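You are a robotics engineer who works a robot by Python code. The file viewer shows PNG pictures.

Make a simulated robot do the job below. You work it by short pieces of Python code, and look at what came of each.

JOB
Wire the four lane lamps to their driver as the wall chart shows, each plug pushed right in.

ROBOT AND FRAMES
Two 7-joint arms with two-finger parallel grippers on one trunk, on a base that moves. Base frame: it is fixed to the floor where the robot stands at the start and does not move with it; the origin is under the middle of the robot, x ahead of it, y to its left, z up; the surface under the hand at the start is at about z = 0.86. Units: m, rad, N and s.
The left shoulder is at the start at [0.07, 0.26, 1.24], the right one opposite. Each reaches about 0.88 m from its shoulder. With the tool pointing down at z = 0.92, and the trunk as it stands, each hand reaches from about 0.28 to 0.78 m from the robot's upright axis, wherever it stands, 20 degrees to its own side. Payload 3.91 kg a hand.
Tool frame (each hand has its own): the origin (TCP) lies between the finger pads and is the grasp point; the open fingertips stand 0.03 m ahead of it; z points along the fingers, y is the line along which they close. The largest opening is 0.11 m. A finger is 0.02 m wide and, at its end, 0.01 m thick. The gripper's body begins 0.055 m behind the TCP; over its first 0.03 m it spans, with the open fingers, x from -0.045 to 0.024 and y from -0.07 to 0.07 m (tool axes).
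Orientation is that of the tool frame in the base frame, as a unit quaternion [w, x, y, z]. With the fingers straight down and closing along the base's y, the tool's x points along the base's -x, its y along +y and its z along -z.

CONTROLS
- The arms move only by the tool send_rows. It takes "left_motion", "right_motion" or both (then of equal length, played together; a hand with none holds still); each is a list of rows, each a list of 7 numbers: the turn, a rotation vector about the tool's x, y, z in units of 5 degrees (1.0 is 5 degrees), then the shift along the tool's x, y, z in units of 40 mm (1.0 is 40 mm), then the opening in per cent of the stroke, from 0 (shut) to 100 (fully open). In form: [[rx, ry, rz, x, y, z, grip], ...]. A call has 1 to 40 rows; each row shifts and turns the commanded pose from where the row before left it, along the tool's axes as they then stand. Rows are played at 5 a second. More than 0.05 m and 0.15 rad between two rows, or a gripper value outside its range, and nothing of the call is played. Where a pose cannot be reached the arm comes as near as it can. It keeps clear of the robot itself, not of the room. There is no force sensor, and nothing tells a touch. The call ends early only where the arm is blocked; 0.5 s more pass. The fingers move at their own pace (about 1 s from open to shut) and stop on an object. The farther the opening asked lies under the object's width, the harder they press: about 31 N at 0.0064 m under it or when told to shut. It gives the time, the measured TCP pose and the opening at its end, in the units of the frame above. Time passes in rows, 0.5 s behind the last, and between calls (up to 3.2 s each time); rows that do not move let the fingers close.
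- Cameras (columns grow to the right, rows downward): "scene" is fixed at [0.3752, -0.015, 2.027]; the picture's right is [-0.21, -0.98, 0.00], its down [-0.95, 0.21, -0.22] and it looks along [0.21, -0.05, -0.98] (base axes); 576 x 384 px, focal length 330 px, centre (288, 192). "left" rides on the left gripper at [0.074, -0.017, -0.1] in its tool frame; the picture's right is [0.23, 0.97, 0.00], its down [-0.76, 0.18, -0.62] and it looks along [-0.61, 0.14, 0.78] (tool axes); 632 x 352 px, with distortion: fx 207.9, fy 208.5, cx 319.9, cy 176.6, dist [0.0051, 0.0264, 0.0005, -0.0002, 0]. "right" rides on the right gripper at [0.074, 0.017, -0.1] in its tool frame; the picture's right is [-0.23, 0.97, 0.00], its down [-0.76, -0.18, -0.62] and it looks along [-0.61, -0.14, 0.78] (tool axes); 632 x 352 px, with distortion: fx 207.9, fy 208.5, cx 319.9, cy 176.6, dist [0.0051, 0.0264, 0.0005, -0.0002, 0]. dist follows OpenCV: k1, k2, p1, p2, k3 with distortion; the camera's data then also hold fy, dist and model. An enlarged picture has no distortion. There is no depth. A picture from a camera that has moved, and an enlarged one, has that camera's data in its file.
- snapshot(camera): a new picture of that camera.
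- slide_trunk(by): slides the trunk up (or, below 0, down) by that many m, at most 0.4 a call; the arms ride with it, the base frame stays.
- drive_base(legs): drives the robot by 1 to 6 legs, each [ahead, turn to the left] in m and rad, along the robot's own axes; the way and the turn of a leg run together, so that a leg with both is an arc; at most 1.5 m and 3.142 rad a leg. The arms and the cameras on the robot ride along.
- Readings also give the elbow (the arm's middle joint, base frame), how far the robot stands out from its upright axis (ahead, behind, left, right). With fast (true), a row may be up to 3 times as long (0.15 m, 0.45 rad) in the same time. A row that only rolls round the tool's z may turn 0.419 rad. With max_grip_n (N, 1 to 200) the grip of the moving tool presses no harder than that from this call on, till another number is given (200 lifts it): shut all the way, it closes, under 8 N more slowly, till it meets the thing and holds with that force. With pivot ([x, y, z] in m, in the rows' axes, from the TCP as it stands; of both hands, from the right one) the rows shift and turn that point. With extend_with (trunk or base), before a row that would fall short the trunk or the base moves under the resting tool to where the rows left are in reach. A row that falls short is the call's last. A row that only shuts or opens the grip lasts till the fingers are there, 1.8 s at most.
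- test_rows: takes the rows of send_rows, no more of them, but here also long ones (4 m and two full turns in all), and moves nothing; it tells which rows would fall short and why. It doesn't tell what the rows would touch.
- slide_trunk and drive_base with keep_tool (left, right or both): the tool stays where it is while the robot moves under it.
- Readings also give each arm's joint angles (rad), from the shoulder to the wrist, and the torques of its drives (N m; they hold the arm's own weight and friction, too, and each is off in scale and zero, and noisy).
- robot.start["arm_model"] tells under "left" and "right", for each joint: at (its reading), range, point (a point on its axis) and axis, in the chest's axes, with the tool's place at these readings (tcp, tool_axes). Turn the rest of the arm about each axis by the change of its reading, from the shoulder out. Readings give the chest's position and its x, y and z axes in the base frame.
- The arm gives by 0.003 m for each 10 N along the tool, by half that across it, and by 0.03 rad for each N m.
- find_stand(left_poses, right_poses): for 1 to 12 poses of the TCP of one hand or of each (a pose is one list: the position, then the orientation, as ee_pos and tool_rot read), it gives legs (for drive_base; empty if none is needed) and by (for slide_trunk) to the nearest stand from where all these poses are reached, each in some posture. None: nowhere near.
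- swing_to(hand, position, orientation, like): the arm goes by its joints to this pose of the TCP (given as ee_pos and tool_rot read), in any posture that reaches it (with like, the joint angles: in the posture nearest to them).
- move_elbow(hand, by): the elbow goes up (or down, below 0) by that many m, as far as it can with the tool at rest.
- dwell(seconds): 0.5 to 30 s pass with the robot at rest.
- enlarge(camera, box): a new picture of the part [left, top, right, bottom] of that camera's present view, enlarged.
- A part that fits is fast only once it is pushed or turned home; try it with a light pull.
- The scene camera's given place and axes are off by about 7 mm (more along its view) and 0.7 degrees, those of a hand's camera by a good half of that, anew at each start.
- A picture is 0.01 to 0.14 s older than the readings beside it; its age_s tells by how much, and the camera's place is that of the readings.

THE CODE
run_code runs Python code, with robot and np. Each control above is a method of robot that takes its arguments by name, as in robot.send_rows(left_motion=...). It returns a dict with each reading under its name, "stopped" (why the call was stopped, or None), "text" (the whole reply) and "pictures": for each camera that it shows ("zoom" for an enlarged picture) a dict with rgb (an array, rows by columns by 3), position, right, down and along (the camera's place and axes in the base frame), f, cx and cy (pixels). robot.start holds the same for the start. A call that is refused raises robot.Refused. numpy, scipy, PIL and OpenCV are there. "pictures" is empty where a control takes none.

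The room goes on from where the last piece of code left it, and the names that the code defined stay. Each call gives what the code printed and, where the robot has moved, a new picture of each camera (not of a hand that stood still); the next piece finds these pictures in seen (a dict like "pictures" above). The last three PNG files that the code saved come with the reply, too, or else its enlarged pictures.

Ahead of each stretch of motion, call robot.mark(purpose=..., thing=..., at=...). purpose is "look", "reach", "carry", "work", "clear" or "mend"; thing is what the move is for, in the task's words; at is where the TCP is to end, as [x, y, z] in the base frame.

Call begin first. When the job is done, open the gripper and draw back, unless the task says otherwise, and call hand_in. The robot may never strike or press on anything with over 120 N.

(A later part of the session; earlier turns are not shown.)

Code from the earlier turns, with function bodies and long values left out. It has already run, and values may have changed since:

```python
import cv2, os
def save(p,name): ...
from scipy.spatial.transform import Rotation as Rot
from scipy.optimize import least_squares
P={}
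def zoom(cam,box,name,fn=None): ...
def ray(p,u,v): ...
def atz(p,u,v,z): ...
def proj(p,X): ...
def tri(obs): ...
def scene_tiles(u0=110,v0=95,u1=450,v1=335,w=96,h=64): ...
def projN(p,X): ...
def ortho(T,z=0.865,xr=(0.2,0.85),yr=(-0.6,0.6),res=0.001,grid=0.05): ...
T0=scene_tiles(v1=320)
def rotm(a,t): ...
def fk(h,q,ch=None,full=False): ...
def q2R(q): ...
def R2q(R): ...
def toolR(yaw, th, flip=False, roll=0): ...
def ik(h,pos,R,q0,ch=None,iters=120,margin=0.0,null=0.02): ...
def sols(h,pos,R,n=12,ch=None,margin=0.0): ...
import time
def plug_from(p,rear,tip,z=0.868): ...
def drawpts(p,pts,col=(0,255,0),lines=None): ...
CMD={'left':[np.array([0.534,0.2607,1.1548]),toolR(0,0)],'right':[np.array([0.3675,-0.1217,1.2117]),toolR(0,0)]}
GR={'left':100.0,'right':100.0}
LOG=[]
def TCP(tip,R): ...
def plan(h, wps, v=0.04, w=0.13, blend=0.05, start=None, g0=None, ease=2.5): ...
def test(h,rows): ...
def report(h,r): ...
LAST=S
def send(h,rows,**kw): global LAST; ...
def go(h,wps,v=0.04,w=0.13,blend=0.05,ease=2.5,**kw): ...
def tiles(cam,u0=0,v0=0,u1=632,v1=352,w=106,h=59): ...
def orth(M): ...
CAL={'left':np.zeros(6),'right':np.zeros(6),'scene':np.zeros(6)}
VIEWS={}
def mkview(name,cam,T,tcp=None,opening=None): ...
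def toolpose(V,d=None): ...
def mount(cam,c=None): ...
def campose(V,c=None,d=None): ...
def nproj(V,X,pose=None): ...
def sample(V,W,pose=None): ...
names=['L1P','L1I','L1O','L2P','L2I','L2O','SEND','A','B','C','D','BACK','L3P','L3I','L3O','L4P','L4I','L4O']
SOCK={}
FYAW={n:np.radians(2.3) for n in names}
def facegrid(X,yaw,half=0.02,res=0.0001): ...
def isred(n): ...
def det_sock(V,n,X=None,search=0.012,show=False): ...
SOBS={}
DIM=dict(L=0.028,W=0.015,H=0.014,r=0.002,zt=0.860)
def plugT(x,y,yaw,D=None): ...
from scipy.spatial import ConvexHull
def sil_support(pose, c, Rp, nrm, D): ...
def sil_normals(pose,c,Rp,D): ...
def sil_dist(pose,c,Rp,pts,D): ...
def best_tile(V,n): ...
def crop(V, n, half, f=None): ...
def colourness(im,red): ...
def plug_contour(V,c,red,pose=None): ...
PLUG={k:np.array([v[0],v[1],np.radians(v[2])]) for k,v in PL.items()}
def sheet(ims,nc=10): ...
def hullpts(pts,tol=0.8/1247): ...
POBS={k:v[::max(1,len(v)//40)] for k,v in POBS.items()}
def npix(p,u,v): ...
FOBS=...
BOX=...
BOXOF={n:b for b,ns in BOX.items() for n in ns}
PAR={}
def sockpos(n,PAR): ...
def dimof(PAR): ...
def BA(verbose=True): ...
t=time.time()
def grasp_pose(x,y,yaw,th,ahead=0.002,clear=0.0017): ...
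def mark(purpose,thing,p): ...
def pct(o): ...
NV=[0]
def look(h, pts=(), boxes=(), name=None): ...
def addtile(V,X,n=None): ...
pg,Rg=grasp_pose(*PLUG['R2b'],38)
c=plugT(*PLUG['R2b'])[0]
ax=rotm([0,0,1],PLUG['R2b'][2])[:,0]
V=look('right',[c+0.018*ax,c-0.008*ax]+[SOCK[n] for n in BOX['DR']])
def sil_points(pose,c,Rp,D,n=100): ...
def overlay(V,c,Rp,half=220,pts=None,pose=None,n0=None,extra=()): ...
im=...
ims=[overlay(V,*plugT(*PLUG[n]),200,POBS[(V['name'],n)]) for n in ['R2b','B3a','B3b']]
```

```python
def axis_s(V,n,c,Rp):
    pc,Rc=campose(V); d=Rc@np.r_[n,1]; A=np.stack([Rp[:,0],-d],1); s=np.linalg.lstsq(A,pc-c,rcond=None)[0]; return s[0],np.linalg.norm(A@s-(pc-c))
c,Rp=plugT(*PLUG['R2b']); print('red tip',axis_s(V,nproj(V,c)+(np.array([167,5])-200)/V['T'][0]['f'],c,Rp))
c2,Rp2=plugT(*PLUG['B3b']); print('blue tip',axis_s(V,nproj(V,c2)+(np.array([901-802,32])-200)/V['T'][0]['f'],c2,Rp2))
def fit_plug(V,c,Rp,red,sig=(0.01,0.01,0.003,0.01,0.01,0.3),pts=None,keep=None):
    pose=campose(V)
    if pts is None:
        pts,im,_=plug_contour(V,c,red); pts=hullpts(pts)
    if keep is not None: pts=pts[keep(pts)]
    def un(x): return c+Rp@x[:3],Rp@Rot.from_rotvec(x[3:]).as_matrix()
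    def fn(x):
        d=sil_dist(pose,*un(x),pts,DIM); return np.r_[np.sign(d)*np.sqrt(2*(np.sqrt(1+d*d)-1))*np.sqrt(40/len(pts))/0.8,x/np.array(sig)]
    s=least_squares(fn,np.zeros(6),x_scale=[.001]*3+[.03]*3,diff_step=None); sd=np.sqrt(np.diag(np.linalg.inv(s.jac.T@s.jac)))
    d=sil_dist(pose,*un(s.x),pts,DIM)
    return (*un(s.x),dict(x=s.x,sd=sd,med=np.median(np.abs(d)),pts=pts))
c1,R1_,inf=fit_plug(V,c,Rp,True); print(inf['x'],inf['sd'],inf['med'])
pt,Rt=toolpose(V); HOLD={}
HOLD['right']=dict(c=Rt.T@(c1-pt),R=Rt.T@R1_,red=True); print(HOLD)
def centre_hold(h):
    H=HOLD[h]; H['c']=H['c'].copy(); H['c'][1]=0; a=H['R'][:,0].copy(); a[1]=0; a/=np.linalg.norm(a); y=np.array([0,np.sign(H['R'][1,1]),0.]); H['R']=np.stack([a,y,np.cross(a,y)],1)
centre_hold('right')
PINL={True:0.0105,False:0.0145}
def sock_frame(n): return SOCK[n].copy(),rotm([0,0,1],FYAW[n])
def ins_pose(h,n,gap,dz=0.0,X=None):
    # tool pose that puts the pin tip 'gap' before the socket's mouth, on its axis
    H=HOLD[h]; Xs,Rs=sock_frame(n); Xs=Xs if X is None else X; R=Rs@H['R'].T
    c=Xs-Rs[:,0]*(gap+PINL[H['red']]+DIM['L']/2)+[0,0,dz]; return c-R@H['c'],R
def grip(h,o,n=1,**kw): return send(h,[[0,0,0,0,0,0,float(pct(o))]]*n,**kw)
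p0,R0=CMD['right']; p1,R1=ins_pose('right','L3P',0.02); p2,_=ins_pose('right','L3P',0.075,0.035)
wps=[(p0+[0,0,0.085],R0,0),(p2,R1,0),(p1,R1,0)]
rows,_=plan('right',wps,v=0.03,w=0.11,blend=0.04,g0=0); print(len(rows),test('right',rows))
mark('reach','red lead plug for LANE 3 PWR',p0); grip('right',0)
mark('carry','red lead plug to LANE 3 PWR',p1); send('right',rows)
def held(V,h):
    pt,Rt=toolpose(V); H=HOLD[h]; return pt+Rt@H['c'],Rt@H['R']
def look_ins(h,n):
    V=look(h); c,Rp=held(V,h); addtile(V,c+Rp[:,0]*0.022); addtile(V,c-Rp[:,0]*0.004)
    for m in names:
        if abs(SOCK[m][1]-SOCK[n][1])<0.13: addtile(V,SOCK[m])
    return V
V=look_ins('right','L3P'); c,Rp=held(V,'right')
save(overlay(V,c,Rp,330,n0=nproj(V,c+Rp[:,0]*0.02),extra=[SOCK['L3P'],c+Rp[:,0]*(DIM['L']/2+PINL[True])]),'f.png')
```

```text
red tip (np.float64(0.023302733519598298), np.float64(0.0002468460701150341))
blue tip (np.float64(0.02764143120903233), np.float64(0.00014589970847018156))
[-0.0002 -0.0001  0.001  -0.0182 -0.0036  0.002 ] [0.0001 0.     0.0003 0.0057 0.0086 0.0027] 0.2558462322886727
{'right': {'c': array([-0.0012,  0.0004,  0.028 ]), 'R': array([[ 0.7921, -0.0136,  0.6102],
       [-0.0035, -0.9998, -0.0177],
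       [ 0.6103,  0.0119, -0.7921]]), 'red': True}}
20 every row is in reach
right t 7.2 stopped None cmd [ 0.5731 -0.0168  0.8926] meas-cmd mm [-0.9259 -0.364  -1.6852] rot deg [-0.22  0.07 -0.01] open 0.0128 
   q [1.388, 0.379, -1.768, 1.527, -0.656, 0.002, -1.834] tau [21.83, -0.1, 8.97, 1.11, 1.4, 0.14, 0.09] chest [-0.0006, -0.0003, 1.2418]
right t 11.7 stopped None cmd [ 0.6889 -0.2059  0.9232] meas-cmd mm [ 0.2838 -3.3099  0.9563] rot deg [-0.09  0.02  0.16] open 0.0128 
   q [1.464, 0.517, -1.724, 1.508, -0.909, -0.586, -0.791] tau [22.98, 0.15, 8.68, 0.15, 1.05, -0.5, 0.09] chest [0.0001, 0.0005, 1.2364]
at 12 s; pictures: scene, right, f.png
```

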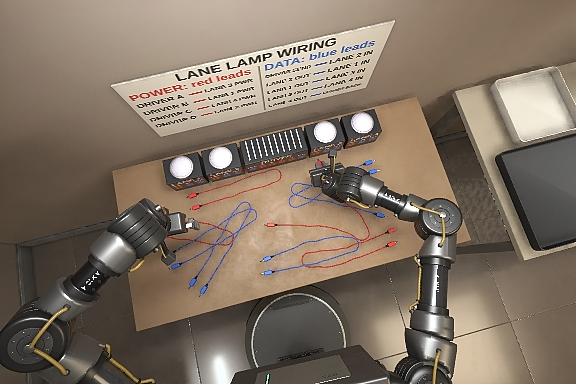

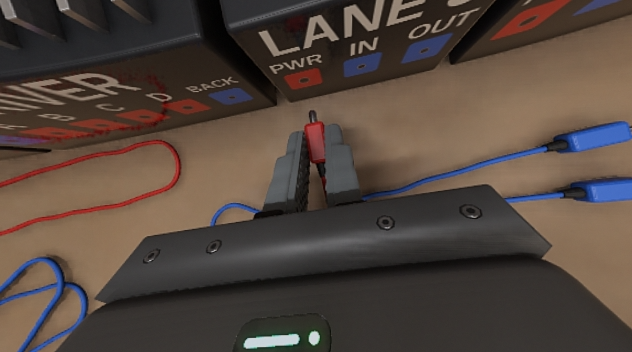

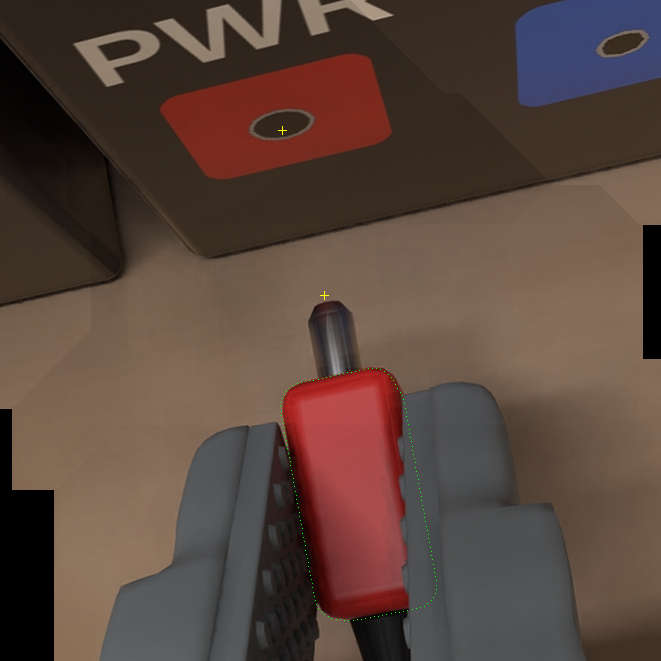

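```python
PINL={True:0.0095,False:0.014}; PINR={True:0.00275,False:0.00175}
def pin_obs(V,c,Rp,red,smax=None,show=False):
    # lateral offset of the pin's centre line from the model, seen across the line of sight
    pc,Rc=campose(V); a=Rp[:,0]; s0=DIM['L']/2+0.0025; s1=DIM['L']/2+(smax or PINL[red]-0.0028); mid=c+a*(s0+s1)/2
    e=np.cross(a,mid-pc); e/=np.linalg.norm(e); ss=np.linspace(s0,s1,30); tt=np.arange(-0.007,0.00701,0.00005)
    W=c+ss[:,None,None]*a+tt[None,:,None]*e; im,ok=sample(V,W); pr=cv2.GaussianBlur(im.mean(0)[None],(0,0),1.5)[0]
    lg=np.log(pr+8); g=np.gradient(lg,axis=0); gm=np.linalg.norm(g,axis=1)*0.5+np.abs(g[:,0]-g[:,2])*2; gm=np.sqrt(gm)
    best=[]
    for rr in PINR[red]+np.arange(-0.0002,0.00021,0.00005):
        o=np.arange(-0.002,0.002,0.000025); sc=np.interp(o-rr,tt,gm)*np.interp(o+rr,tt,gm); best.append((sc.max(),o[np.argmax(sc)],rr))
    sc,o,rr=max(best)
    return mid+e*o,o,rr,im
def refit_hold(V,h,sig=(0.003,0.001,0.0006,0.01,0.02,0.03),usepin=True,smax=None):
    H=HOLD[h]; c,Rp=held(V,h); pose=campose(V); pt,Rt=toolpose(V)
    pts,im,_=plug_contour(V,c,H['red']); pts=hullpts(pts)
    # leave out what the nearer finger hides
    sg=1 if h=='right' else -1; e=nproj(V,pt+np.array([[0.0105,sg*0.0055,0.033],[0.0105,sg*0.0055,-0.01]])@Rt.T); d=e[1]-e[0]; nn=np.array([d[1],-d[0]])/np.linalg.norm(d)
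    if (nproj(V,c)-e[0])@nn>0: nn=-nn
    pts=pts[~(((pts-e[0])@nn>-4/1247)&((pts-e[0])@d>0))]
    if usepin: M,o,rr,_=pin_obs(V,c,Rp,H['red'],smax); dr=(M-pose[0])/np.linalg.norm(M-pose[0])
    def un(x): return c+Rp@x[:3],Rp@Rot.from_rotvec(x[3:]).as_matrix()
    def fn(x):
        cc,RR=un(x); d=sil_dist(pose,cc,RR,pts,DIM); r=[np.sign(d)*np.sqrt(2*(np.sqrt(1+d*d)-1))*np.sqrt(30/len(pts))/0.8,x/np.array(sig)]
        if usepin:
            n=np.cross(RR[:,0],dr); z=((cc-pose[0])@n/np.linalg.norm(n))/0.00008; r.append([np.sign(z)*np.sqrt(8*(np.sqrt(1+z*z/4)-1))])
        return np.concatenate(r)
    s=least_squares(fn,np.zeros(6),x_scale=[.001]*3+[.03]*3); cc,RR=un(s.x)
    print('hold change mm',s.x[:3]*1e3,'deg',np.degrees(s.x[3:]).round(2),'med px %.2f'%np.median(np.abs(sil_dist(pose,cc,RR,pts,DIM))),('pin off %.2f r %.2f res %.1f'%(o*1e3,rr*1e3,s.fun[-1]) if usepin else ''))
    return Rt.T@(cc-pt),Rt.T@RR,pts
def det_all(V,n,rng_=0.13,thr=0.85,store=True):
    o=[];ims=[]
    for m in names:
        if abs(SOCK[m][1]-SOCK[n][1])<rng_:
            uv,sc,im=det_sock(V,m,search=0.009); o.append((m,round(sc,2))); ims.append(cv2.resize(im,(200,200),interpolation=cv2.INTER_AREA))
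            if sc>thr: V.setdefault('so',{})[m]=uv
    print(o); return ims
def fit_view(V,n,sp=0.0015,sr=0.0015):
    so=V['so']; ms=list(so)
    def fn(d):
        pose=campose(V,None,d); r=[]
        for m in ms:
            e=(nproj(None,SOCK[m],pose)-so[m])*1247/(0.5 if BOXOF[m]==BOXOF[n] else 1.2)/(1+abs(SOCK[m][1]-SOCK[n][1])/0.08); r.append(np.sign(e)*np.sqrt(8*(np.sqrt(1+e*e/4)-1)))
        return np.concatenate(r+[d/np.array([sp]*3+[sr]*3)])
    s=least_squares(fn,np.zeros(6),x_scale=0.001); V['d']=s.x; sd=np.sqrt(np.diag(np.linalg.inv(s.jac.T@s.jac))); pose=campose(V)
    print('view d mm',s.x[:3]*1e3,'deg',np.degrees(s.x[3:]).round(2),'true-cmd',(toolpose(V)[0]-V['cmd'][0])*1e3,'res px',{m:((nproj(None,SOCK[m],pose)-so[m])*1247).round(1).tolist() for m in ms})
def rel(V,h,n):
    c,Rp=held(V,h); Xs,Rs=sock_frame(n); tip=c+Rp[:,0]*(DIM['L']/2+PINL[HOLD[h]['red']]); e=Rs.T@(tip-Xs); a=Rs.T@Rp[:,0]
    print('tip from socket (along, left, up) mm',e*1e3,'yaw %.2f pitch %.2f'%(np.degrees(a[1]),np.degrees(a[2]))); return e,a
ims=det_all(V,'L3P'); save(sheet(ims,len(ims)),'g.png')
fit_view(V,'L3P')
cH,RH,pts=refit_hold(V,'right'); HOLD['right'].update(c=cH,R=RH)
rel(V,'right','L3P')
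def show_ins(V,h,n,pts=None,fn='f.png',half=300):
    c,Rp=held(V,h); Xs,Rs=sock_frame(n); red=HOLD[h]['red']; tip=c+Rp[:,0]*(DIM['L']/2+PINL[red])
    im=overlay(V,c,Rp,half,pts,n0=nproj(V,c+Rp[:,0]*0.018),extra=[Xs,tip]); save(im,fn); return im
show_ins(V,'right','L3P',pts)
```

```text
[('C', 0.98), ('D', 0.98), ('BACK', 0.98), ('L3P', 0.99), ('L3I', 0.98), ('L3O', 0.98)]
view d mm [-0.8242 -0.1198  0.355 ] deg [-0.06 -0.    0.07] true-cmd [-0.6823 -1.7748  0.8332] res px {'C': [1.1, -0.4], 'D': [0.4, -0.2], 'BACK': [-0.3, 0.3], 'L3P': [-0.0, 0.3], 'L3I': [-0.1, -0.4], 'L3O': [0.1, -0.4]}
hold change mm [ 0.2229 -0.1882 -0.6318] deg [-0.14 -2.23  0.06] med px 0.30 pin off -0.20 r 2.65 res 0.5
tip from socket (along, left, up) mm [-21.5771  -1.7634   1.0878] yaw 0.36 pitch 2.21
at 12 s; pictures: g.png, f.png
```

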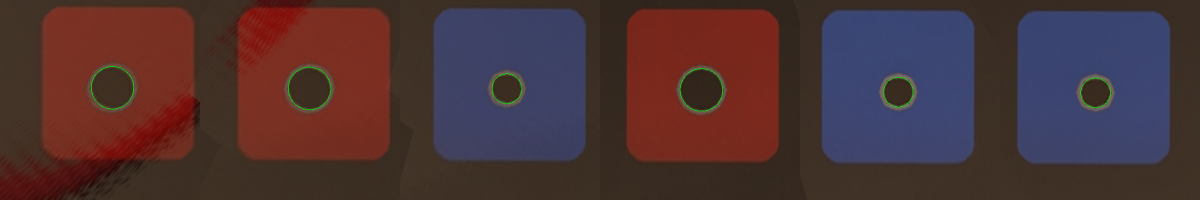

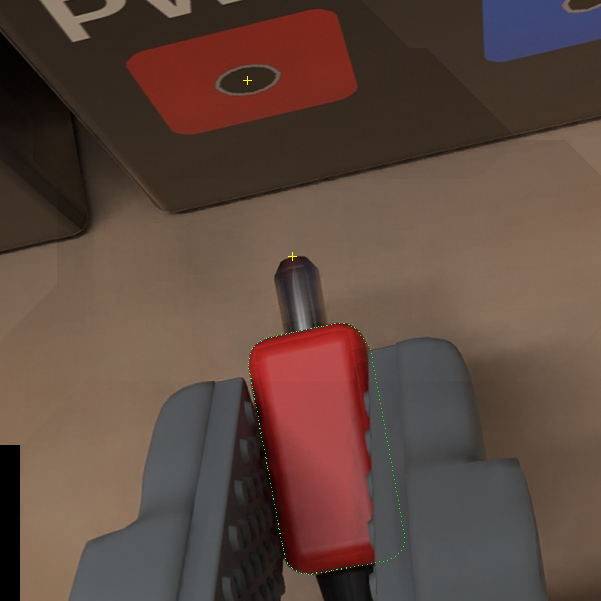

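```python
for m,uv in V['so'].items(): SOBS[(V['name'],m)]=uv
SOBS.pop(('R1','B'));SOBS.pop(('R1','C'))
import inspect
PAR['dim']=np.r_[PAR['dim'][:5],0.5,0.5]
def dimof(PAR): return dict(zip(['L','W','H','r','zt','bias','biasS'],PAR['dim']))
_sd0=sil_dist
def sil_dist(pose,c,Rp,pts,D):
    far=pose[0][2]>1.8
    return _sd0(pose,c,Rp,pts,D)+(D.get('biasS',0)*1247/1978 if far else D.get('bias',0))
BA()
Vg=VIEWS['R2']
for (vn,n),pts in POBS.items():
    if vn in('R1','R2'):
        c1,R1_,inf=fit_plug(VIEWS[vn],*plugT(*PLUG[n]),n[0]=='R',pts=pts); print(vn,n,inf['x'][:3]*1e3,np.degrees(inf['x'][3:]).round(2),inf['med'])
```

```text
iters 11 cost 334.22979184265154
cal_left [-0.0011 -0.0022 -0.0005 -0.0025 -0.0019  0.0004] +- [0.0004 0.0002 0.0007 0.0016 0.0012 0.0011]
cal_right [-0.0034  0.0012  0.0004 -0.0109  0.0033 -0.0049] +- [0.0003 0.0001 0.0007 0.0009 0.0007 0.001 ]
cal_scene [ 0.0043 -0.0022  0.009   0.0009  0.0022 -0.011 ] +- [0.0024 0.0016 0.0012 0.0021 0.0014 0.001 ]
box_L1 [0.7255 0.2609 0.0517] +- [0.0004 0.0004 0.0026]
box_L2 [0.7325 0.1263 0.0542] +- [0.0004 0.0004 0.0032]
box_DR [ 0.742  -0.0582  0.0523] +- [0.0004 0.0003 0.0011]
box_L3 [ 0.7515 -0.2426  0.0507] +- [0.0004 0.0004 0.0014]
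box_L4 [ 0.7587 -0.3774  0.0521] +- [0.0006 0.0005 0.0045]
sock [0.9002 0.0399 0.0359] +- [0.0007 0.0001 0.    ]
dim [0.0275 0.0136 0.0136 0.0029 0.861  0.0001 0.5318] +- [0.0001 0.0001 0.0001 0.0001 0.0007 0.0974 0.0654]
fing [0.0097 0.0008 0.0296] +- [0.0001 0.0002 0.0005]
v_L0 [ 0.      0.0002 -0.0001  0.     -0.0001  0.    ] +- [0.0004 0.0004 0.0004 0.001  0.001  0.0009]
v_R0 [ 0.0003 -0.0001  0.0002 -0.0006  0.0001 -0.0009] +- [0.0004 0.0003 0.0004 0.0007 0.0009 0.0006]
v_R1 [-0.0001 -0.0002 -0.     -0.0003 -0.001  -0.0003] +- [0.0003 0.0003 0.0003 0.0008 0.0007 0.0006]
v_R2 [ 0.0004  0.0002 -0.     -0.0001  0.0008  0.0009] +- [0.0003 0.0003 0.0003 0.001  0.0008 0.0006]
v_R3 [-0.0004 -0.0001  0.0001 -0.0008 -0.      0.0003] +- [0.0004 0.0004 0.0003 0.0008 0.001  0.0007]
[(('p', 'R0', 'B3a'), 1.3)]
R1 R2b [ 0.2233  0.072  -1.1329] [-0.32 -0.34 -0.2 ] 0.22541772669665366
R1 B3a [ 0.3109  1.084  -1.0454] [ 0.05 -0.01  0.42] 0.2613820001700707
R1 B3b [-0.3793 -0.5712  0.7809] [-0.15  0.3   0.22] 0.22875918622871327
R2 R2b [-0.1224 -0.0786  0.5554] [-0.89 -0.28  0.06] 0.17775163340066946
R2 B3a [-0.2883 -0.8764  0.5508] [0.03 0.19 0.97] 0.2824323476139896
R2 B3b [ 0.6809  1.0322 -0.9571] [-0.23 -0.5  -0.54] 0.2662721123551563
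at 12 s; pictures: none, as the robot has not moved
```

```python
c,Rp=plugT(*PLUG['R2b']); pt,Rt=toolpose(VIEWS['R2']); c=c+[0,0,0.0001]
HOLD['right']=dict(c=Rt.T@(c-pt),R=Rt.T@Rp,red=True); centre_hold('right'); print(HOLD)
SIG=(0.003,0.001,0.0002,0.01,0.005,0.03)
fit_view(V,'L3P')
cH,RH,pts=refit_hold(V,'right',SIG); HOLD['right'].update(c=cH,R=RH)
e,a=rel(V,'right','L3P')
```

```text
{'right': {'c': array([-0.0018,  0.    ,  0.029 ]), 'R': array([[ 0.7901,  0.    ,  0.613 ],
       [ 0.    , -1.    ,  0.    ],
       [ 0.613 ,  0.    , -0.7901]]), 'red': True}}
view d mm [-0.3644 -0.0888  0.153 ] deg [-0.02 -0.    0.02] true-cmd [-0.2225 -1.7438  0.6312] res px {'C': [0.6, -0.0], 'D': [0.3, -0.2], 'BACK': [-0.1, 0.0], 'L3P': [-0.0, 0.2], 'L3I': [-0.1, -0.3], 'L3O': [0.1, 0.0]}
hold change mm [ 0.0522 -0.0919 -0.1493] deg [-0.26 -0.36  0.38] med px 0.32 pin off -0.05 r 2.65 res 0.9
tip from socket (along, left, up) mm [-21.4204  -1.5699  -0.429 ] yaw 0.68 pitch 0.14
at 12 s; pictures: none, as the robot has not moved
```

```python
def advance(h,n,e,a,along,v=0.012,fixyaw=True,g=None):
    # bring the tip onto the axis and to 'along' (m past the mouth)
    Xs,Rs=sock_frame(n); p,R=CMD[h]; H=HOLD[h]; tl=H['c']+H['R'][:,0]*(DIM['L']/2+PINL[H['red']]); tip=p+R@tl
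    R2=rotm([0,0,1],-a[1])@R if fixyaw else R
    p2=tip+Rs@(np.array([along,0,0])-e)-R2@tl
    return go(h,[(p2,R2,g)],v=v,ease=1.5)
def measure(h,n,smax=None,usepin=True,sig=None,fn='f.png'):
    V=look_ins(h,n); det_all(V,n); fit_view(V,n)
    cH,RH,pts=refit_hold(V,h,sig or SIG,usepin,smax); HOLD[h].update(c=cH,R=RH)
    e,a=rel(V,h,n); show_ins(V,h,n,pts,fn); return V,e,a
mark('work','red lead plug into LANE 3 PWR',ins_pose('right','L3P',-0.0095)[0])
advance('right','L3P',e,a,-0.003)
V,e,a=measure('right','L3P')
```

```text
4 rows
right t 13.0 stopped None cmd [ 0.7072 -0.2029  0.9237] meas-cmd mm [ 0.7889  0.0192 -0.9727] rot deg [-0.16  0.16 -0.39] open 0.0128 
   q [1.463, 0.471, -1.721, 1.407, -0.897, -0.555, -0.819] tau [23.41, -0.92, 8.26, 0.3, 1.04, -0.49, 0.01] chest [-0.0, 0.0005, 1.2364]
[('C', 0.96), ('D', 0.98), ('BACK', 0.97), ('L3P', 0.9), ('L3I', 0.98), ('L3O', 0.98)]
view d mm [ 0.7868 -0.2489  0.1017] deg [ 0.01 -0.   -0.01] true-cmd [ 1.1813 -0.2393 -0.3847] res px {'C': [0.2, -0.2], 'D': [-0.5, -0.4], 'BACK': [-0.8, 0.3], 'L3P': [0.1, 0.0], 'L3I': [-0.2, -0.1], 'L3O': [0.1, 0.2]}
hold change mm [ 0.0376  0.0096 -0.1002] deg [-0.15 -0.32 -0.17] med px 0.35 pin off -0.10 r 2.65 res 0.7
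tip from socket (along, left, up) mm [-1.4844  1.1138 -0.982 ] yaw -0.55 pitch 0.47
at 13 s; pictures: scene, right, f.png
```

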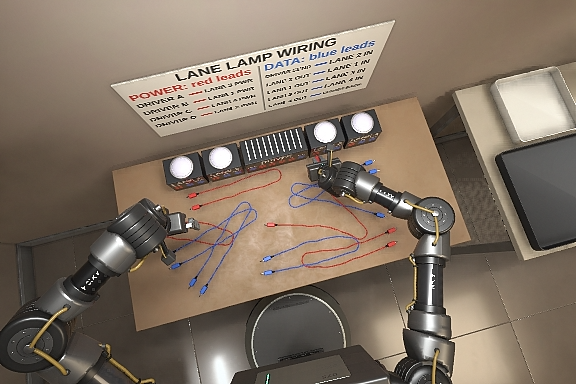

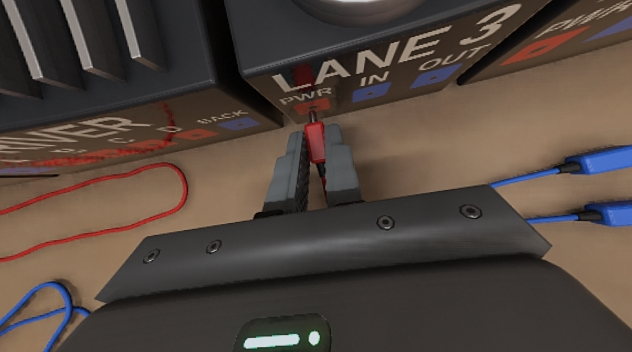

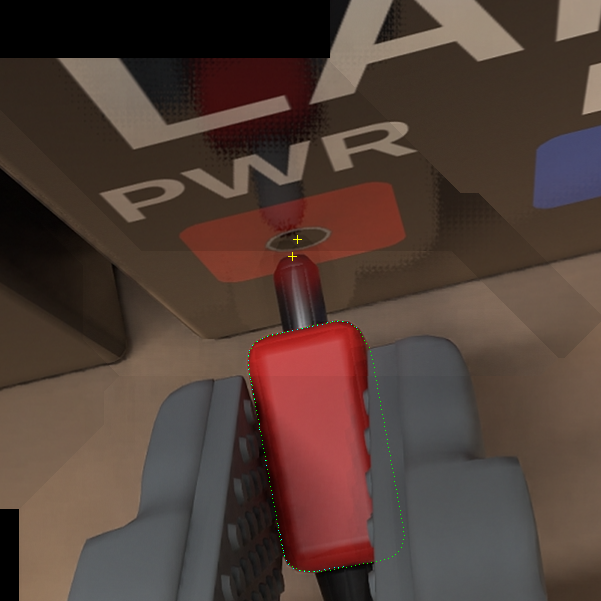

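```python
def shift(h,n,steps,g=None,**kw):
    # rows of small shifts given in the socket's axes (mm)
    Xs,Rs=sock_frame(n); R=CMD[h][1]; g=GR[h] if g is None else g
    return send(h,[[0.,0.,0.]+[float(x) for x in R.T@(Rs@np.array(s,float)/1000)/0.04]+[float(g)] for s in steps],**kw)
em=e*1000
shift('right','L3P',[(0,-em[1],-em[2]),(0.5,0,0),(1.3,0,0),(1.5,0,0),(1.2,0,0)])
def measure2(h,n,fn='f.png',sig=None):
    V=look_ins(h,n); det_all(V,n); V['so'].pop(n,None); fit_view(V,n)
    cH,RH,pts=refit_hold(V,h,sig or SIG,False); old=dict(HOLD[h]); HOLD[h].update(c=cH,R=RH)
    e,a=rel(V,h,n); show_ins(V,h,n,pts,fn); HOLD[h]=old; return V,e,a
V,e,a=measure2('right','L3P')
```

```text
right t 14.3 stopped None cmd [ 0.7118 -0.2038  0.9247] meas-cmd mm [-0.1618 -0.1967 -0.5547] rot deg [-0.06  0.27  0.01] open 0.0128 
   q [1.464, 0.466, -1.719, 1.388, -0.897, -0.543, -0.829] tau [24.14, 0.09, 8.94, -0.06, 1.53, -0.76, 0.01] chest [-0.0004, 0.0005, 1.2364]
[('C', 0.95), ('D', 0.98), ('BACK', 0.97), ('L3P', 0.77), ('L3I', 0.98), ('L3O', 0.98)]
view d mm [ 0.1864 -0.2423  0.0347] deg [-0.02 -0.   -0.03] true-cmd [ 0.1055 -0.3407 -0.2427] res px {'C': [1.6, -0.6], 'D': [0.2, -0.7], 'BACK': [-0.6, 0.1], 'L3I': [-0.3, -0.1], 'L3O': [0.4, 0.2]}
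hold change mm [ 0.0153  0.0059 -0.0474] deg [ 0.06 -0.24  0.03] med px 0.32 
tip from socket (along, left, up) mm [ 1.848  -0.0123  0.0235] yaw -0.51 pitch 0.46
at 14 s; pictures: scene, right, f.png
```

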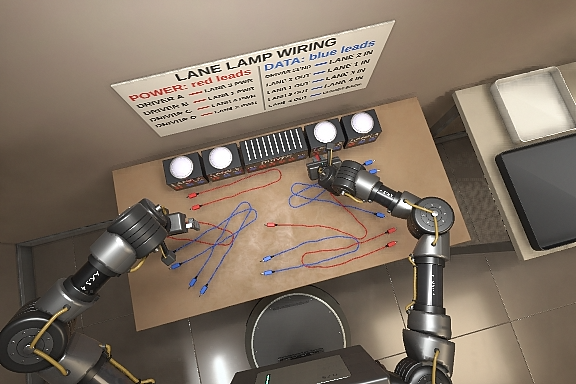

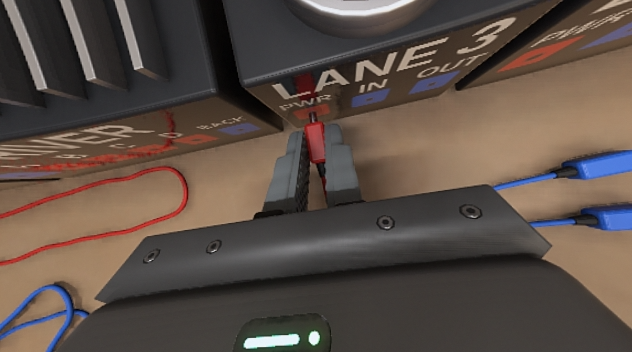

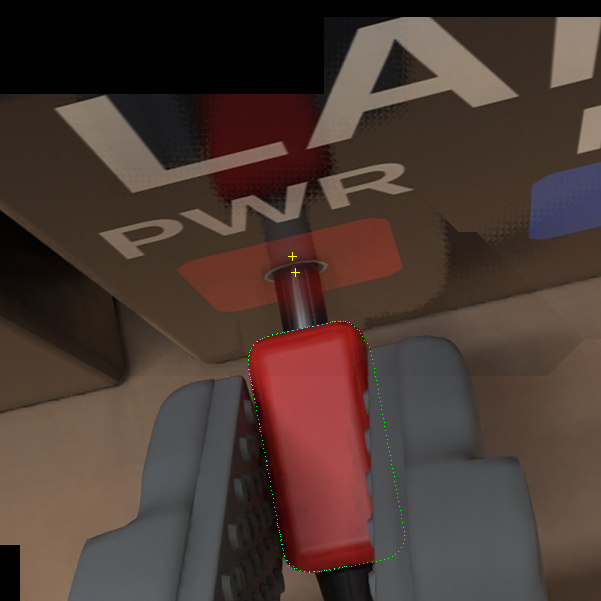

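```python
shift('right','L3P',[(1.5,0,0),(2.2,0,0),(2.2,0,0),(2,0,0),(1.2,0,0)])
V,e,a=measure2('right','L3P')
```

```text
right t 15.6 stopped None cmd [ 0.7209 -0.2033  0.9247] meas-cmd mm [-5.3501 -1.7583 -0.5547] rot deg [-0.14  0.63 -0.14] open 0.0128 
   q [1.464, 0.452, -1.717, 1.354, -0.899, -0.524, -0.841] tau [27.75, -1.37, 9.66, -2.23, 3.06, -1.52, -0.01] chest [-0.0024, 0.0, 1.2356]
[('C', 0), ('D', 0), ('BACK', 0), ('L3P', 0), ('L3I', 0), ('L3O', 0)]
Traceback (most recent call last):
  File "code28", line 3, in <module>
    V,e,a=measure2('right','L3P')
          ~~~~~~~~^^^^^^^^^^^^^^^
  File "code27", line 9, in measure2
    V=look_ins(h,n); det_all(V,n); V['so'].pop(n,None); fit_view(V,n)
                                   ~^^^^^^
KeyError: 'so'
at 16 s; pictures: scene, right, 222_zoom.png, 223_zoom.png, 224_zoom.png
```

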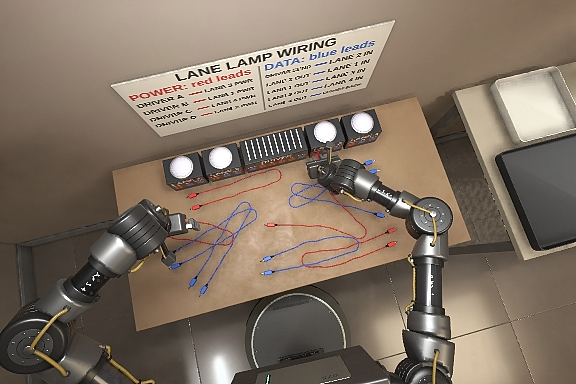

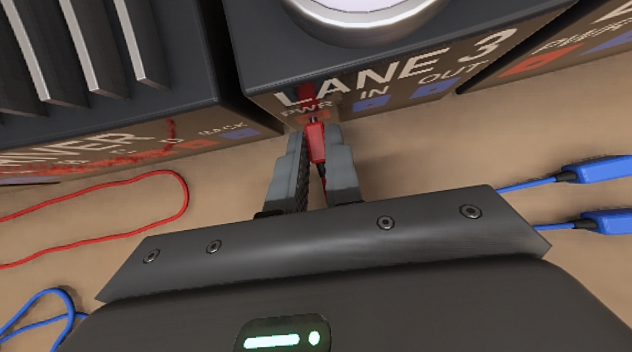

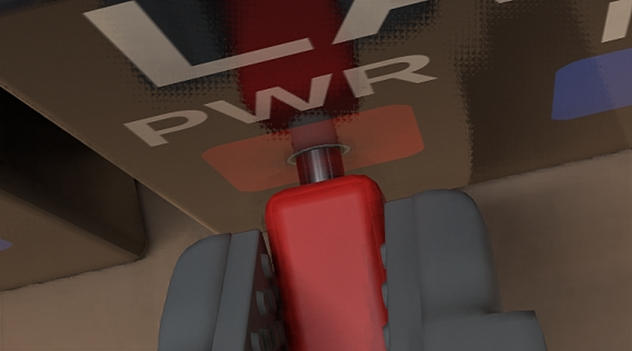

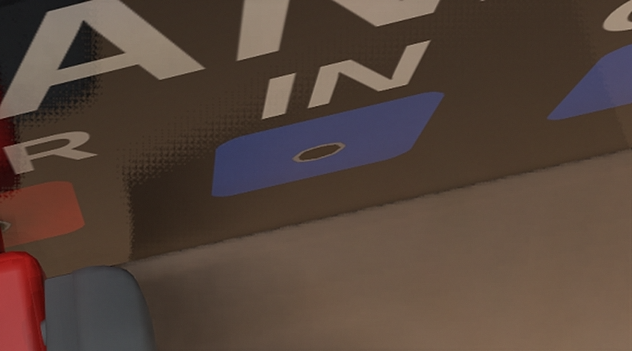

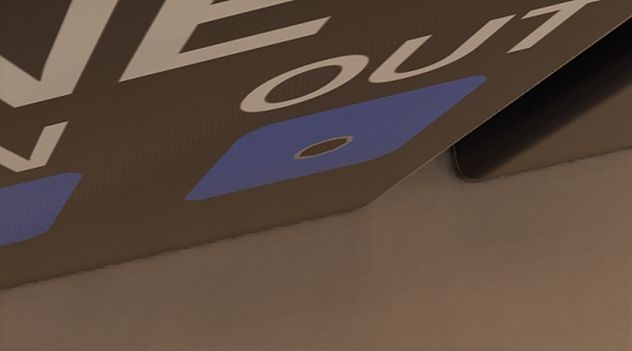

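```python
def force(h,r,r0):
    q=np.array(r[h+'_joint angles']); p,R,pts,axs=fk(h,q,None,True); tip=p+0.03*R[:,2]
    J=np.cross(axs,tip-pts); dt=np.array(r[h+'_joint torques'])-np.array(r0[h+'_joint torques']); w=1/np.array([0.8,0.8,0.5,0.4,0.15,0.15,0.1])
    F=np.linalg.lstsq(J*w[:,None],dt*w,rcond=None)[0]; return F
def look_ins(h,n,loaded=False):
    V=look(h)
    if loaded: V['pt']=np.array(LAST[h+'_ee_pos'])
    c,Rp=held(V,h); addtile(V,c+Rp[:,0]*0.022); addtile(V,c-Rp[:,0]*0.004)
    for m in names:
        if abs(SOCK[m][1]-SOCK[n][1])<0.13: addtile(V,SOCK[m])
    return V
def det_all(V,n,rng_=0.13,thr=0.86,skip=()):
    V['so']={}; ms=sorted([m for m in names if abs(SOCK[m][1]-SOCK[n][1])<rng_ and m not in skip and m not in DONE],key=lambda m:abs(SOCK[m][1]-SOCK[n][1])); o=[]
    for m in ms:
        uv,sc,im=det_sock(V,m,search=0.017)
        if sc>0.9:
            V['so']={m:uv}; s=least_squares(lambda d:np.r_[(nproj(None,SOCK[m],campose(V,None,np.r_[d,0,0,0]))-uv)*1247,d/0.0015],np.zeros(3),x_scale=0.001); V['d']=np.r_[s.x,0,0,0]; break
    V['so']={}
    for m in ms:
        uv,sc,im=det_sock(V,m,search=0.006); o.append((m,round(sc,2)))
        if sc>thr: V['so'][m]=uv
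    print(o)
DONE=set()
def measure2(h,n,fn='f.png',sig=None):
    V=look_ins(h,n,True); det_all(V,n,skip=[n]); fit_view(V,n)
    cH,RH,pts=refit_hold(V,h,sig or SIG,False); old=dict(HOLD[h]); HOLD[h].update(c=cH,R=RH)
    e,a=rel(V,h,n); show_ins(V,h,n,pts,fn); HOLD[h]=old; print('GAP to face mm %.2f'%((PINL[old['red']]-e[0])*1e3)); return V,e,a
V,e,a=measure2('right','L3P')
print(force('right',LOG[-1][3],LOG[-3][3]),force('right',LOG[-2][3],LOG[-3][3]))
```

```text
[('L3I', 0.98), ('BACK', 0.98), ('L3O', 0.98), ('D', 0.98), ('C', 0.91)]
view d mm [0.0169 1.2396 0.5087] deg [-0.01 -0.   -0.04] true-cmd [-5.3332 -0.5187 -0.0461] res px {'L3I': [-0.2, -0.1], 'BACK': [-0.7, -0.1], 'L3O': [0.4, 0.3], 'D': [-0.3, -0.7], 'C': [1.6, -0.4]}
hold change mm [0.2631 0.4212 0.725 ] deg [0.05 0.04 3.02] med px 1.46 
tip from socket (along, left, up) mm [5.6092 1.643  0.6483] yaw 2.43 pitch -0.16
GAP to face mm 3.89
[12.2347  1.5261 -1.186 ] [2.3871 0.1852 0.3788]
at 16 s; pictures: f.png
```

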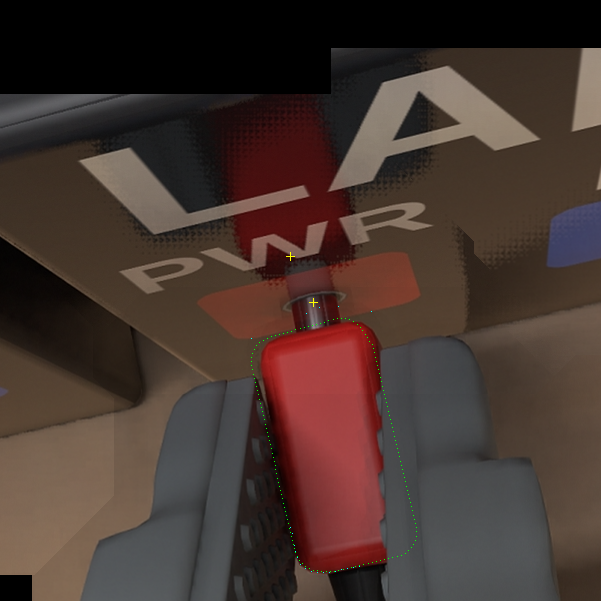

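```python
REF=LOG[-3][3]
shift('right','L3P',[(1.5,-0.4,0),(2,-0.4,0),(1.5,0,0)])
print(force('right',LAST,REF))
V,e,a=measure2('right','L3P')
```

```text
right t 16.5 stopped None cmd [ 0.7259 -0.2039  0.9247] meas-cmd mm [-6.7843  0.8871 -0.6547] rot deg [-0.21  0.78  0.08] open 0.0128 
   q [1.464, 0.445, -1.719, 1.33, -0.89, -0.508, -0.86] tau [28.21, 1.33, 10.16, -2.36, 3.02, -2.24, 0.14] chest [-0.0028, 0.0002, 1.2356]
[12.0282 -0.8295  1.4206]
[('L3I', 0.98), ('BACK', 0.97), ('L3O', 0.98), ('D', 0.98), ('C', 0.82)]
view d mm [ 0.8476 -0.8512  0.8076] deg [-0.03 -0.    0.06] true-cmd [-5.9366  0.0359  0.1529] res px {'L3I': [-0.1, 0.0], 'BACK': [0.2, 0.9], 'L3O': [0.1, -0.4], 'D': [0.6, 1.0]}
hold change mm [0.3466 0.8587 0.8156] deg [0.46 0.09 4.48] med px 1.28 
tip from socket (along, left, up) mm [10.0157  2.643   0.8054] yaw 4.12 pitch -0.36
GAP to face mm -0.52
at 16 s; pictures: scene, right, f.png
```

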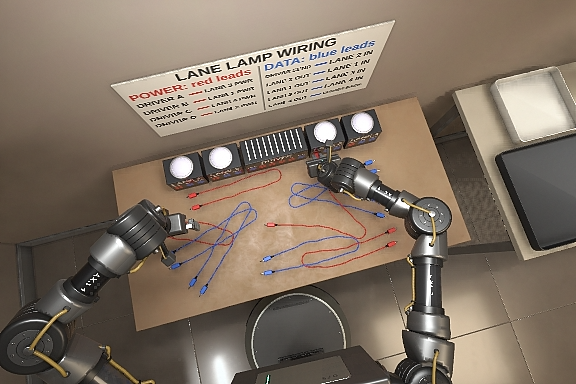

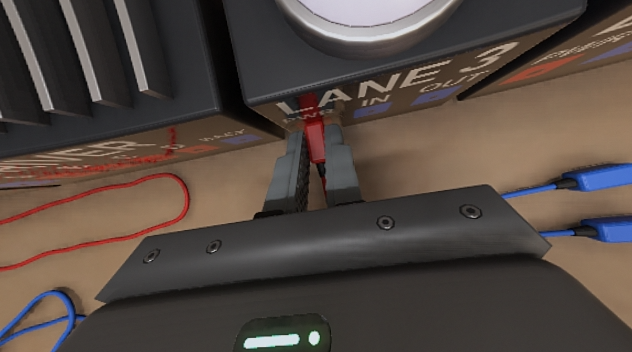

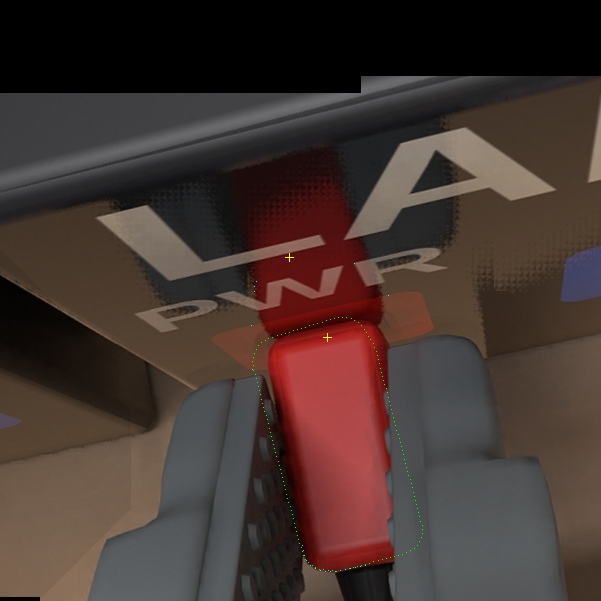

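```python
def depth(h,n,fn='f.png'):
    V=look_ins(h,n,True); det_all(V,n,skip=[n]); fit_view(V,n); e,a=rel(V,h,n); show_ins(V,h,n,None,fn)
    print('GAP (plug as held) mm %.2f'%((PINL[HOLD[h]['red']]-e[0])*1e3),'F',force(h,LAST,REF).round(1)); return V,e
e0,_=rel(V,'right','L3P')
shift('right','L3P',[(1,-0.5,0),(1,-0.5,0)])
V,e=depth('right','L3P')
```

```text
tip from socket (along, left, up) mm [ 9.7202 -0.0388  0.0476] yaw -0.36 pitch -0.25
right t 17.1 stopped None cmd [ 0.7279 -0.2048  0.9247] meas-cmd mm [-8.6324  1.6843 -0.5547] rot deg [-0.25  0.99  0.19] open 0.0128 
   q [1.466, 0.443, -1.717, 1.321, -0.892, -0.497, -0.866] tau [29.63, 1.35, 10.19, -4.2, 3.89, -2.85, 0.09] chest [-0.003, 0.0, 1.2362]
[('L3I', 0.98), ('BACK', 0.97), ('L3O', 0.98), ('D', 0.98), ('C', 0.82)]
view d mm [ 0.7899 -0.8365  0.9294] deg [-0.01 -0.   -0.01] true-cmd [-7.8425  0.8479  0.3747] res px {'L3I': [-0.1, -0.1], 'BACK': [-0.2, 0.0], 'L3O': [0.1, 0.1], 'D': [0.2, -0.2]}
tip from socket (along, left, up) mm [ 9.6944 -0.012   0.008 ] yaw -0.17 pitch -0.63
GAP (plug as held) mm -0.19 F [19.4 -0.8 -1.1]
at 17 s; pictures: scene, f.png
```

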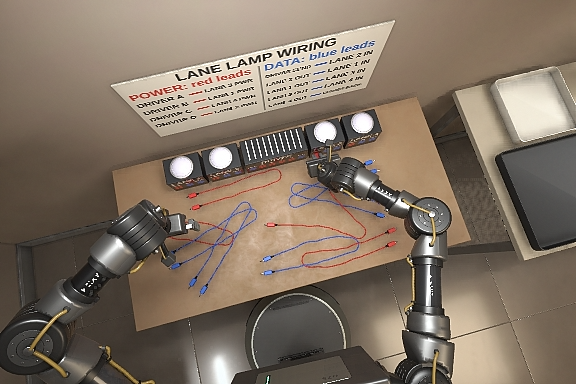

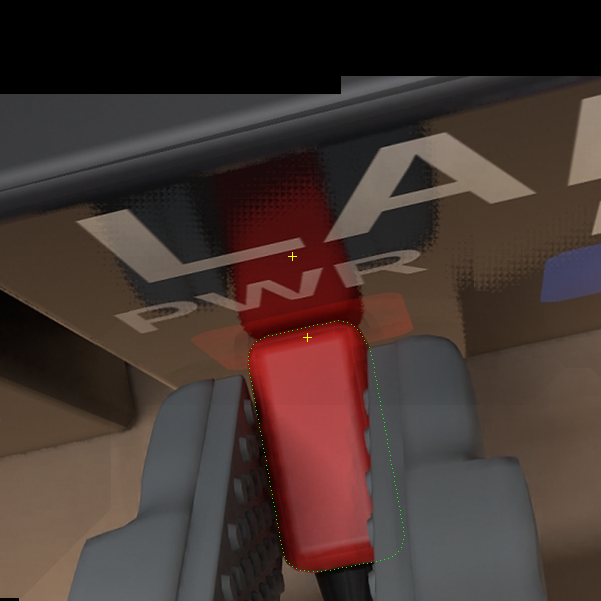

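```python
shift('right','L3P',[(-3,0.5,0),(-3.5,0.5,0),(-2,0.2,0),(-1,0,0)])
V,e=depth('right','L3P')
```

```text
right t 18.2 stopped None cmd [ 0.7184 -0.2041  0.9247] meas-cmd mm [ 0.4162  1.0677 -1.0547] rot deg [0.05 0.16 0.04] open 0.0128 
   q [1.463, 0.457, -1.717, 1.358, -0.883, -0.529, -0.852] tau [23.65, 1.57, 7.83, 0.07, 0.64, -0.66, 0.06] chest [0.0009, 0.0002, 1.2371]
[('L3I', 0.98), ('BACK', 0.97), ('L3O', 0.98), ('D', 0.98), ('C', 0.87)]
view d mm [ 0.7968 -0.936   0.7676] deg [-0.03 -0.   -0.01] true-cmd [ 1.2131  0.1317 -0.2871] res px {'L3I': [-0.2, 0.0], 'BACK': [-0.5, -0.1], 'L3O': [0.4, 0.0], 'D': [-0.0, -0.4], 'C': [1.8, -0.2]}
tip from socket (along, left, up) mm [ 9.6297 -0.0737  0.0344] yaw -0.40 pitch 0.38
GAP (plug as held) mm -0.13 F [-1.6 -2.   1.2]
at 18 s; pictures: scene, left, f.png
```

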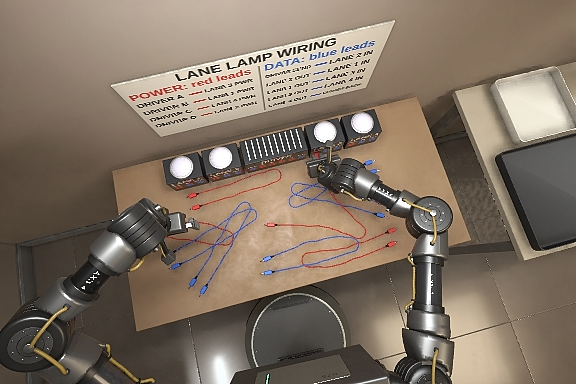

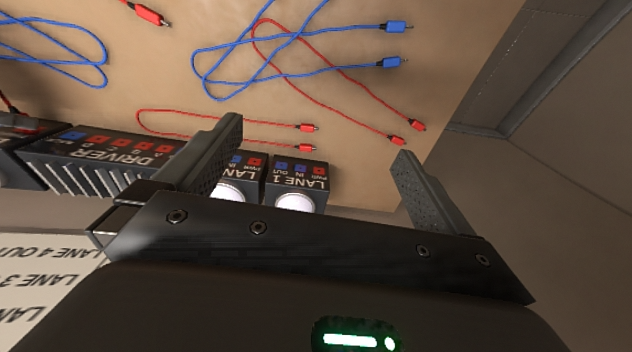

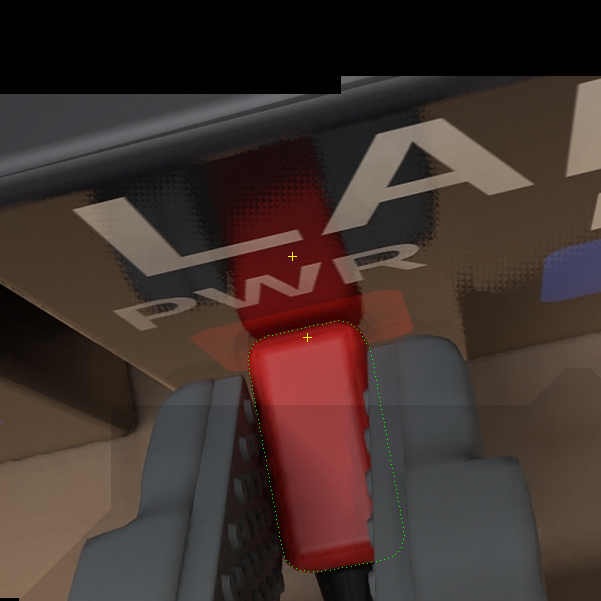

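```python
def scene_view(pts):
    T=[]
    V=mkview('tmpS','scene',[T0[0]]); V['T']=[]
    for X in pts:
        n=nproj(V,X); u=float(np.clip(round(288+329.6*n[0]-48),0,480)); v=float(np.clip(round(192+329.6*n[1]-32),0,320))
        V['T'].append(robot.enlarge(camera='scene',box=[u,v,u+96,v+64])['pictures']['zoom'])
    return V
def locate(V,n,init=None,sz=0.0002,verbose=True):
    x0=PLUG[n] if init is None else np.array([init[0],init[1],np.radians(init[2])]); c,Rp=plugT(*x0)
    pts,im,_=plug_contour(V,c,n[0]=='R')
    if pts is None: print('not found',n); return None
    pts=hullpts(pts,0.8/V['T'][0]['f'])
    pc,Rc=campose(V); d=Rc@np.r_[(pts.max(0)+pts.min(0))/2,1]; c=pc+d*(c[2]-pc[2])/d[2]
    c1,R1,inf=fit_plug(V,c,Rp,n[0]=='R',sig=(0.02,0.02,sz,0.003,0.003,0.5),pts=pts)
    new=np.array([c1[0],c1[1],np.arctan2(R1[1,0],R1[0,0])])
    if verbose: print(n,'at',new[:2],'yaw %.1f'%np.degrees(new[2]),'moved mm',(new[:2]-PLUG[n][:2])*1e3,'dz %.2f'%(inf['x'][2]*1e3),'med px %.2f'%inf['med'],len(pts))
    PLUG[n]=new; return c1,R1,pts
def release_to(h,wps,purpose,thing,back=0.05,o=0.026,v=0.04,w=0.13,dry=False):
    p,R=CMD[h]; first=(p-R[:,2]*back*0.7+[0,0,back*0.4],R,pct(o))
    rows,poses=plan(h,[first]+wps,v=v,w=w,blend=0.035,g0=pct(o)); t=test(h,rows[:40]); print(len(rows),t)
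    if dry or 'every row' not in t: return rows
    mark('clear','plug just pushed in',first[0]); grip(h,o); send(h,rows[:4]) if False else None
    mark(purpose,thing,poses[-1][0]); send(h,rows); return rows
DONE.add('L3P')
Vs=scene_view([plugT(*PLUG['R2a'])[0]]); locate(Vs,'R2a')
pg,Rg=grasp_pose(*PLUG['R2a'],38)
release_to('right',[(pg+[0,0,0.06],Rg,pct(0.03))],'reach','red lead plug for DRIVER A')
def hover_look(h,n,others=(),init=None):
    c,Rp=plugT(*(PLUG[n] if init is None else [init[0],init[1],np.radians(init[2])])); V=look(h,[c+0.012*Rp[:,0],c-0.01*Rp[:,0]])
    for m in others: addtile(V,plugT(*PLUG[m])[0])
    r=locate(V,n,init); 
    if r: save(overlay(V,r[0],r[1],250,r[2]),'f.png')
    return V
V=hover_look('right','R2a')
```

```text
R2a at [0.5318 0.0078] yaw 78.4 moved mm [-0.0577 -0.9659] dz 0.00 med px 0.11 131
15 every row is in reach
right t 19.0 stopped None cmd [ 0.7184 -0.2041  0.9247] meas-cmd mm [-0.4838 -2.0323 -0.3547] rot deg [0.05 0.16 0.04] open 0.0259 
   q [1.463, 0.459, -1.717, 1.36, -0.883, -0.529, -0.853] tau [24.78, 1.13, 8.25, -0.32, 0.94, -0.55, 0.15] chest [0.001, -0.0008, 1.2375]
right t 22.8 stopped None cmd [ 0.5285 -0.0083  0.9525] meas-cmd mm [-1.0508 -0.9604 -0.8975] rot deg [-0.27 -0.17 -0.05] open 0.03 
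   q [1.489, 0.428, -1.74, 1.787, -0.724, -0.087, -1.653] tau [21.05, -0.27, 9.06, 1.14, 1.64, -0.17, 0.07] chest [0.0001, 0.0008, 1.2423]
R2a at [0.5317 0.0086] yaw 77.9 moved mm [-0.0351  0.8559] dz -0.08 med px 0.22 156
at 23 s; pictures: scene, right, f.png
```

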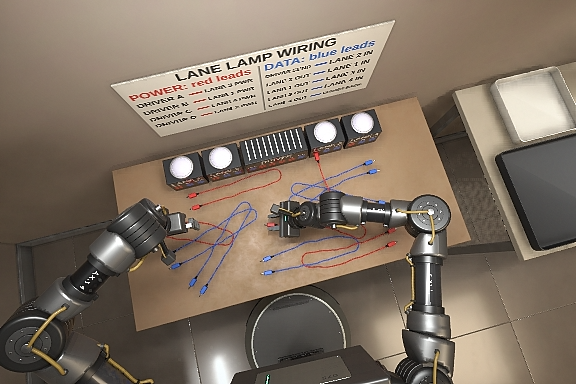

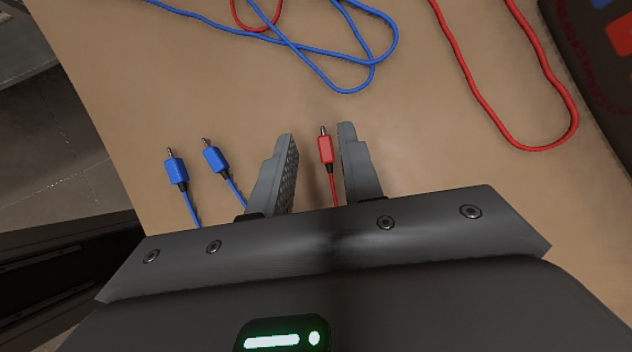

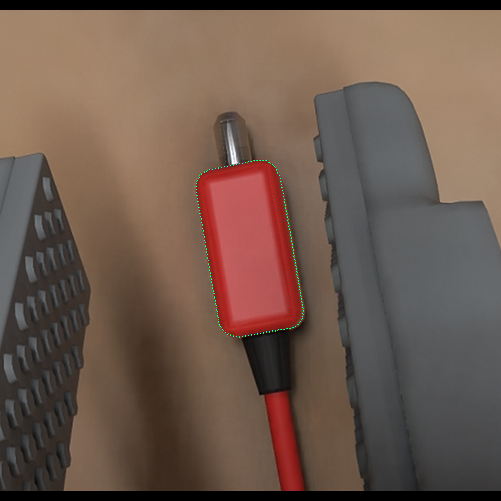

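```python
def at_grasp(h,n):
    c,Rp=plugT(*PLUG[n]); V=look(h,[c+0.016*Rp[:,0],c-0.008*Rp[:,0]]); pt,Rt=toolpose(V)
    c1,R1,pts=locate(V,n,sz=0.0004)
    HOLD[h]=dict(c=Rt.T@(c1-pt),R=Rt.T@R1,red=n[0]=='R'); H=HOLD[h]
    print('in tool mm',H['c']*1e3,'yaw off %.1f'%np.degrees(np.arcsin(H['R'][1,0])))
    save(overlay(V,c1,R1,250,pts),'g.png'); ok=abs(H['c'][1])<0.005 and abs(H['R'][1,0])<0.2 and abs(H['c'][0])<0.006
    centre_hold(h); return V,ok
def descend(h,n,th,thing,o=0.03):
    pg,Rg=grasp_pose(*PLUG[n],th); mark('reach',thing,pg); go(h,[(pg,Rg,pct(o))],v=0.02); return at_grasp(h,n)
def carry(h,n,thing,via=(),lift=0.085,gap=0.014,v=0.03,dry=False,pre=(0.075,0.035)):
    p0,R0=CMD[h]; p1,R1=ins_pose(h,n,gap); p2,_=ins_pose(h,n,*pre)
    wps=[(p0+[0,0,lift],R0,0)]+[(p,R,0) for p,R in via]+[(p2,R1,0),(p1,R1,0)]
    rows,_=plan(h,wps,v=v,w=0.11,blend=0.04,g0=0,ease=3.5); t=test(h,rows[:40]); print(len(rows),t)
    if dry or 'every row' not in t: return None
    grip(h,0); 
    if not 0.011<LAST[h+'_opening']<0.0145: print('ODD OPENING'); return None
    mark('carry',thing,p1); send(h,rows); return measure(h,n)
V,ok=descend('right','R2a',38,'red lead plug for DRIVER A')
if ok: res=carry('right','A','red lead plug to DRIVER A')
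```

```text
6 rows
right t 24.5 stopped None cmd [ 0.5283 -0.0075  0.8925] meas-cmd mm [ 1.2139 -1.8435  0.7025] rot deg [-0.16 -0.07 -0.15] open 0.03 
   q [1.377, 0.408, -1.778, 1.698, -0.648, -0.122, -1.761] tau [21.12, -0.53, 8.82, 0.87, 1.45, 0.11, -0.07] chest [0.0001, 0.0008, 1.2424]
R2a at [0.5315 0.0084] yaw 78.2 moved mm [-0.2222 -0.2764] dz 1.02 med px 0.46 120
in tool mm [-1.3722 -1.0227 29.3675] yaw off -0.3
21 every row is in reach
right t 25.3 stopped None cmd [ 0.5283 -0.0075  0.8925] meas-cmd mm [-0.4861 -2.6435  0.1025] rot deg [-0.23  0.02 -0.13] open 0.013 
   q [1.377, 0.408, -1.778, 1.702, -0.648, -0.124, -1.761] tau [21.08, 0.46, 8.34, 1.61, 1.36, 0.03, 0.05] chest [0.0002, 0.0007, 1.2423]
right t 29.8 stopped None cmd [ 0.6851 -0.0072  0.9242] meas-cmd mm [-1.1267  0.6866 -0.9297] rot deg [-0.16 -0.17 -0.03] open 0.013 
   q [1.477, 0.012, -1.765, 1.189, -1.035, -0.606, -0.545] tau [23.67, -0.55, 7.76, 0.58, 0.77, -0.7, 0.04] chest [0.001, -0.0, 1.2386]
[('A', 0.98), ('SEND', 0.96), ('B', 0.98), ('C', 0.98), ('L2O', 0.97), ('D', 0.98)]
view d mm [ 1.0394 -0.1464  0.0297] deg [-0.01 -0.   -0.01] true-cmd [ 0.476   0.1969 -0.4352] res px {'A': [-0.3, 0.1], 'SEND': [0.4, -0.1], 'B': [0.1, -0.0], 'C': [0.2, 0.1], 'L2O': [-0.3, -1.7], 'D': [-0.1, -0.2]}
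hold change mm [ 0.3201 -0.1359  0.56  ] deg [ 0.29 -0.06  0.43] med px 0.74 pin off -0.00 r 2.60 res 0.8
tip from socket (along, left, up) mm [-13.1784   0.1457   0.1775] yaw 0.51 pitch 0.10
at 30 s; pictures: scene, right, g.png, f.png
```

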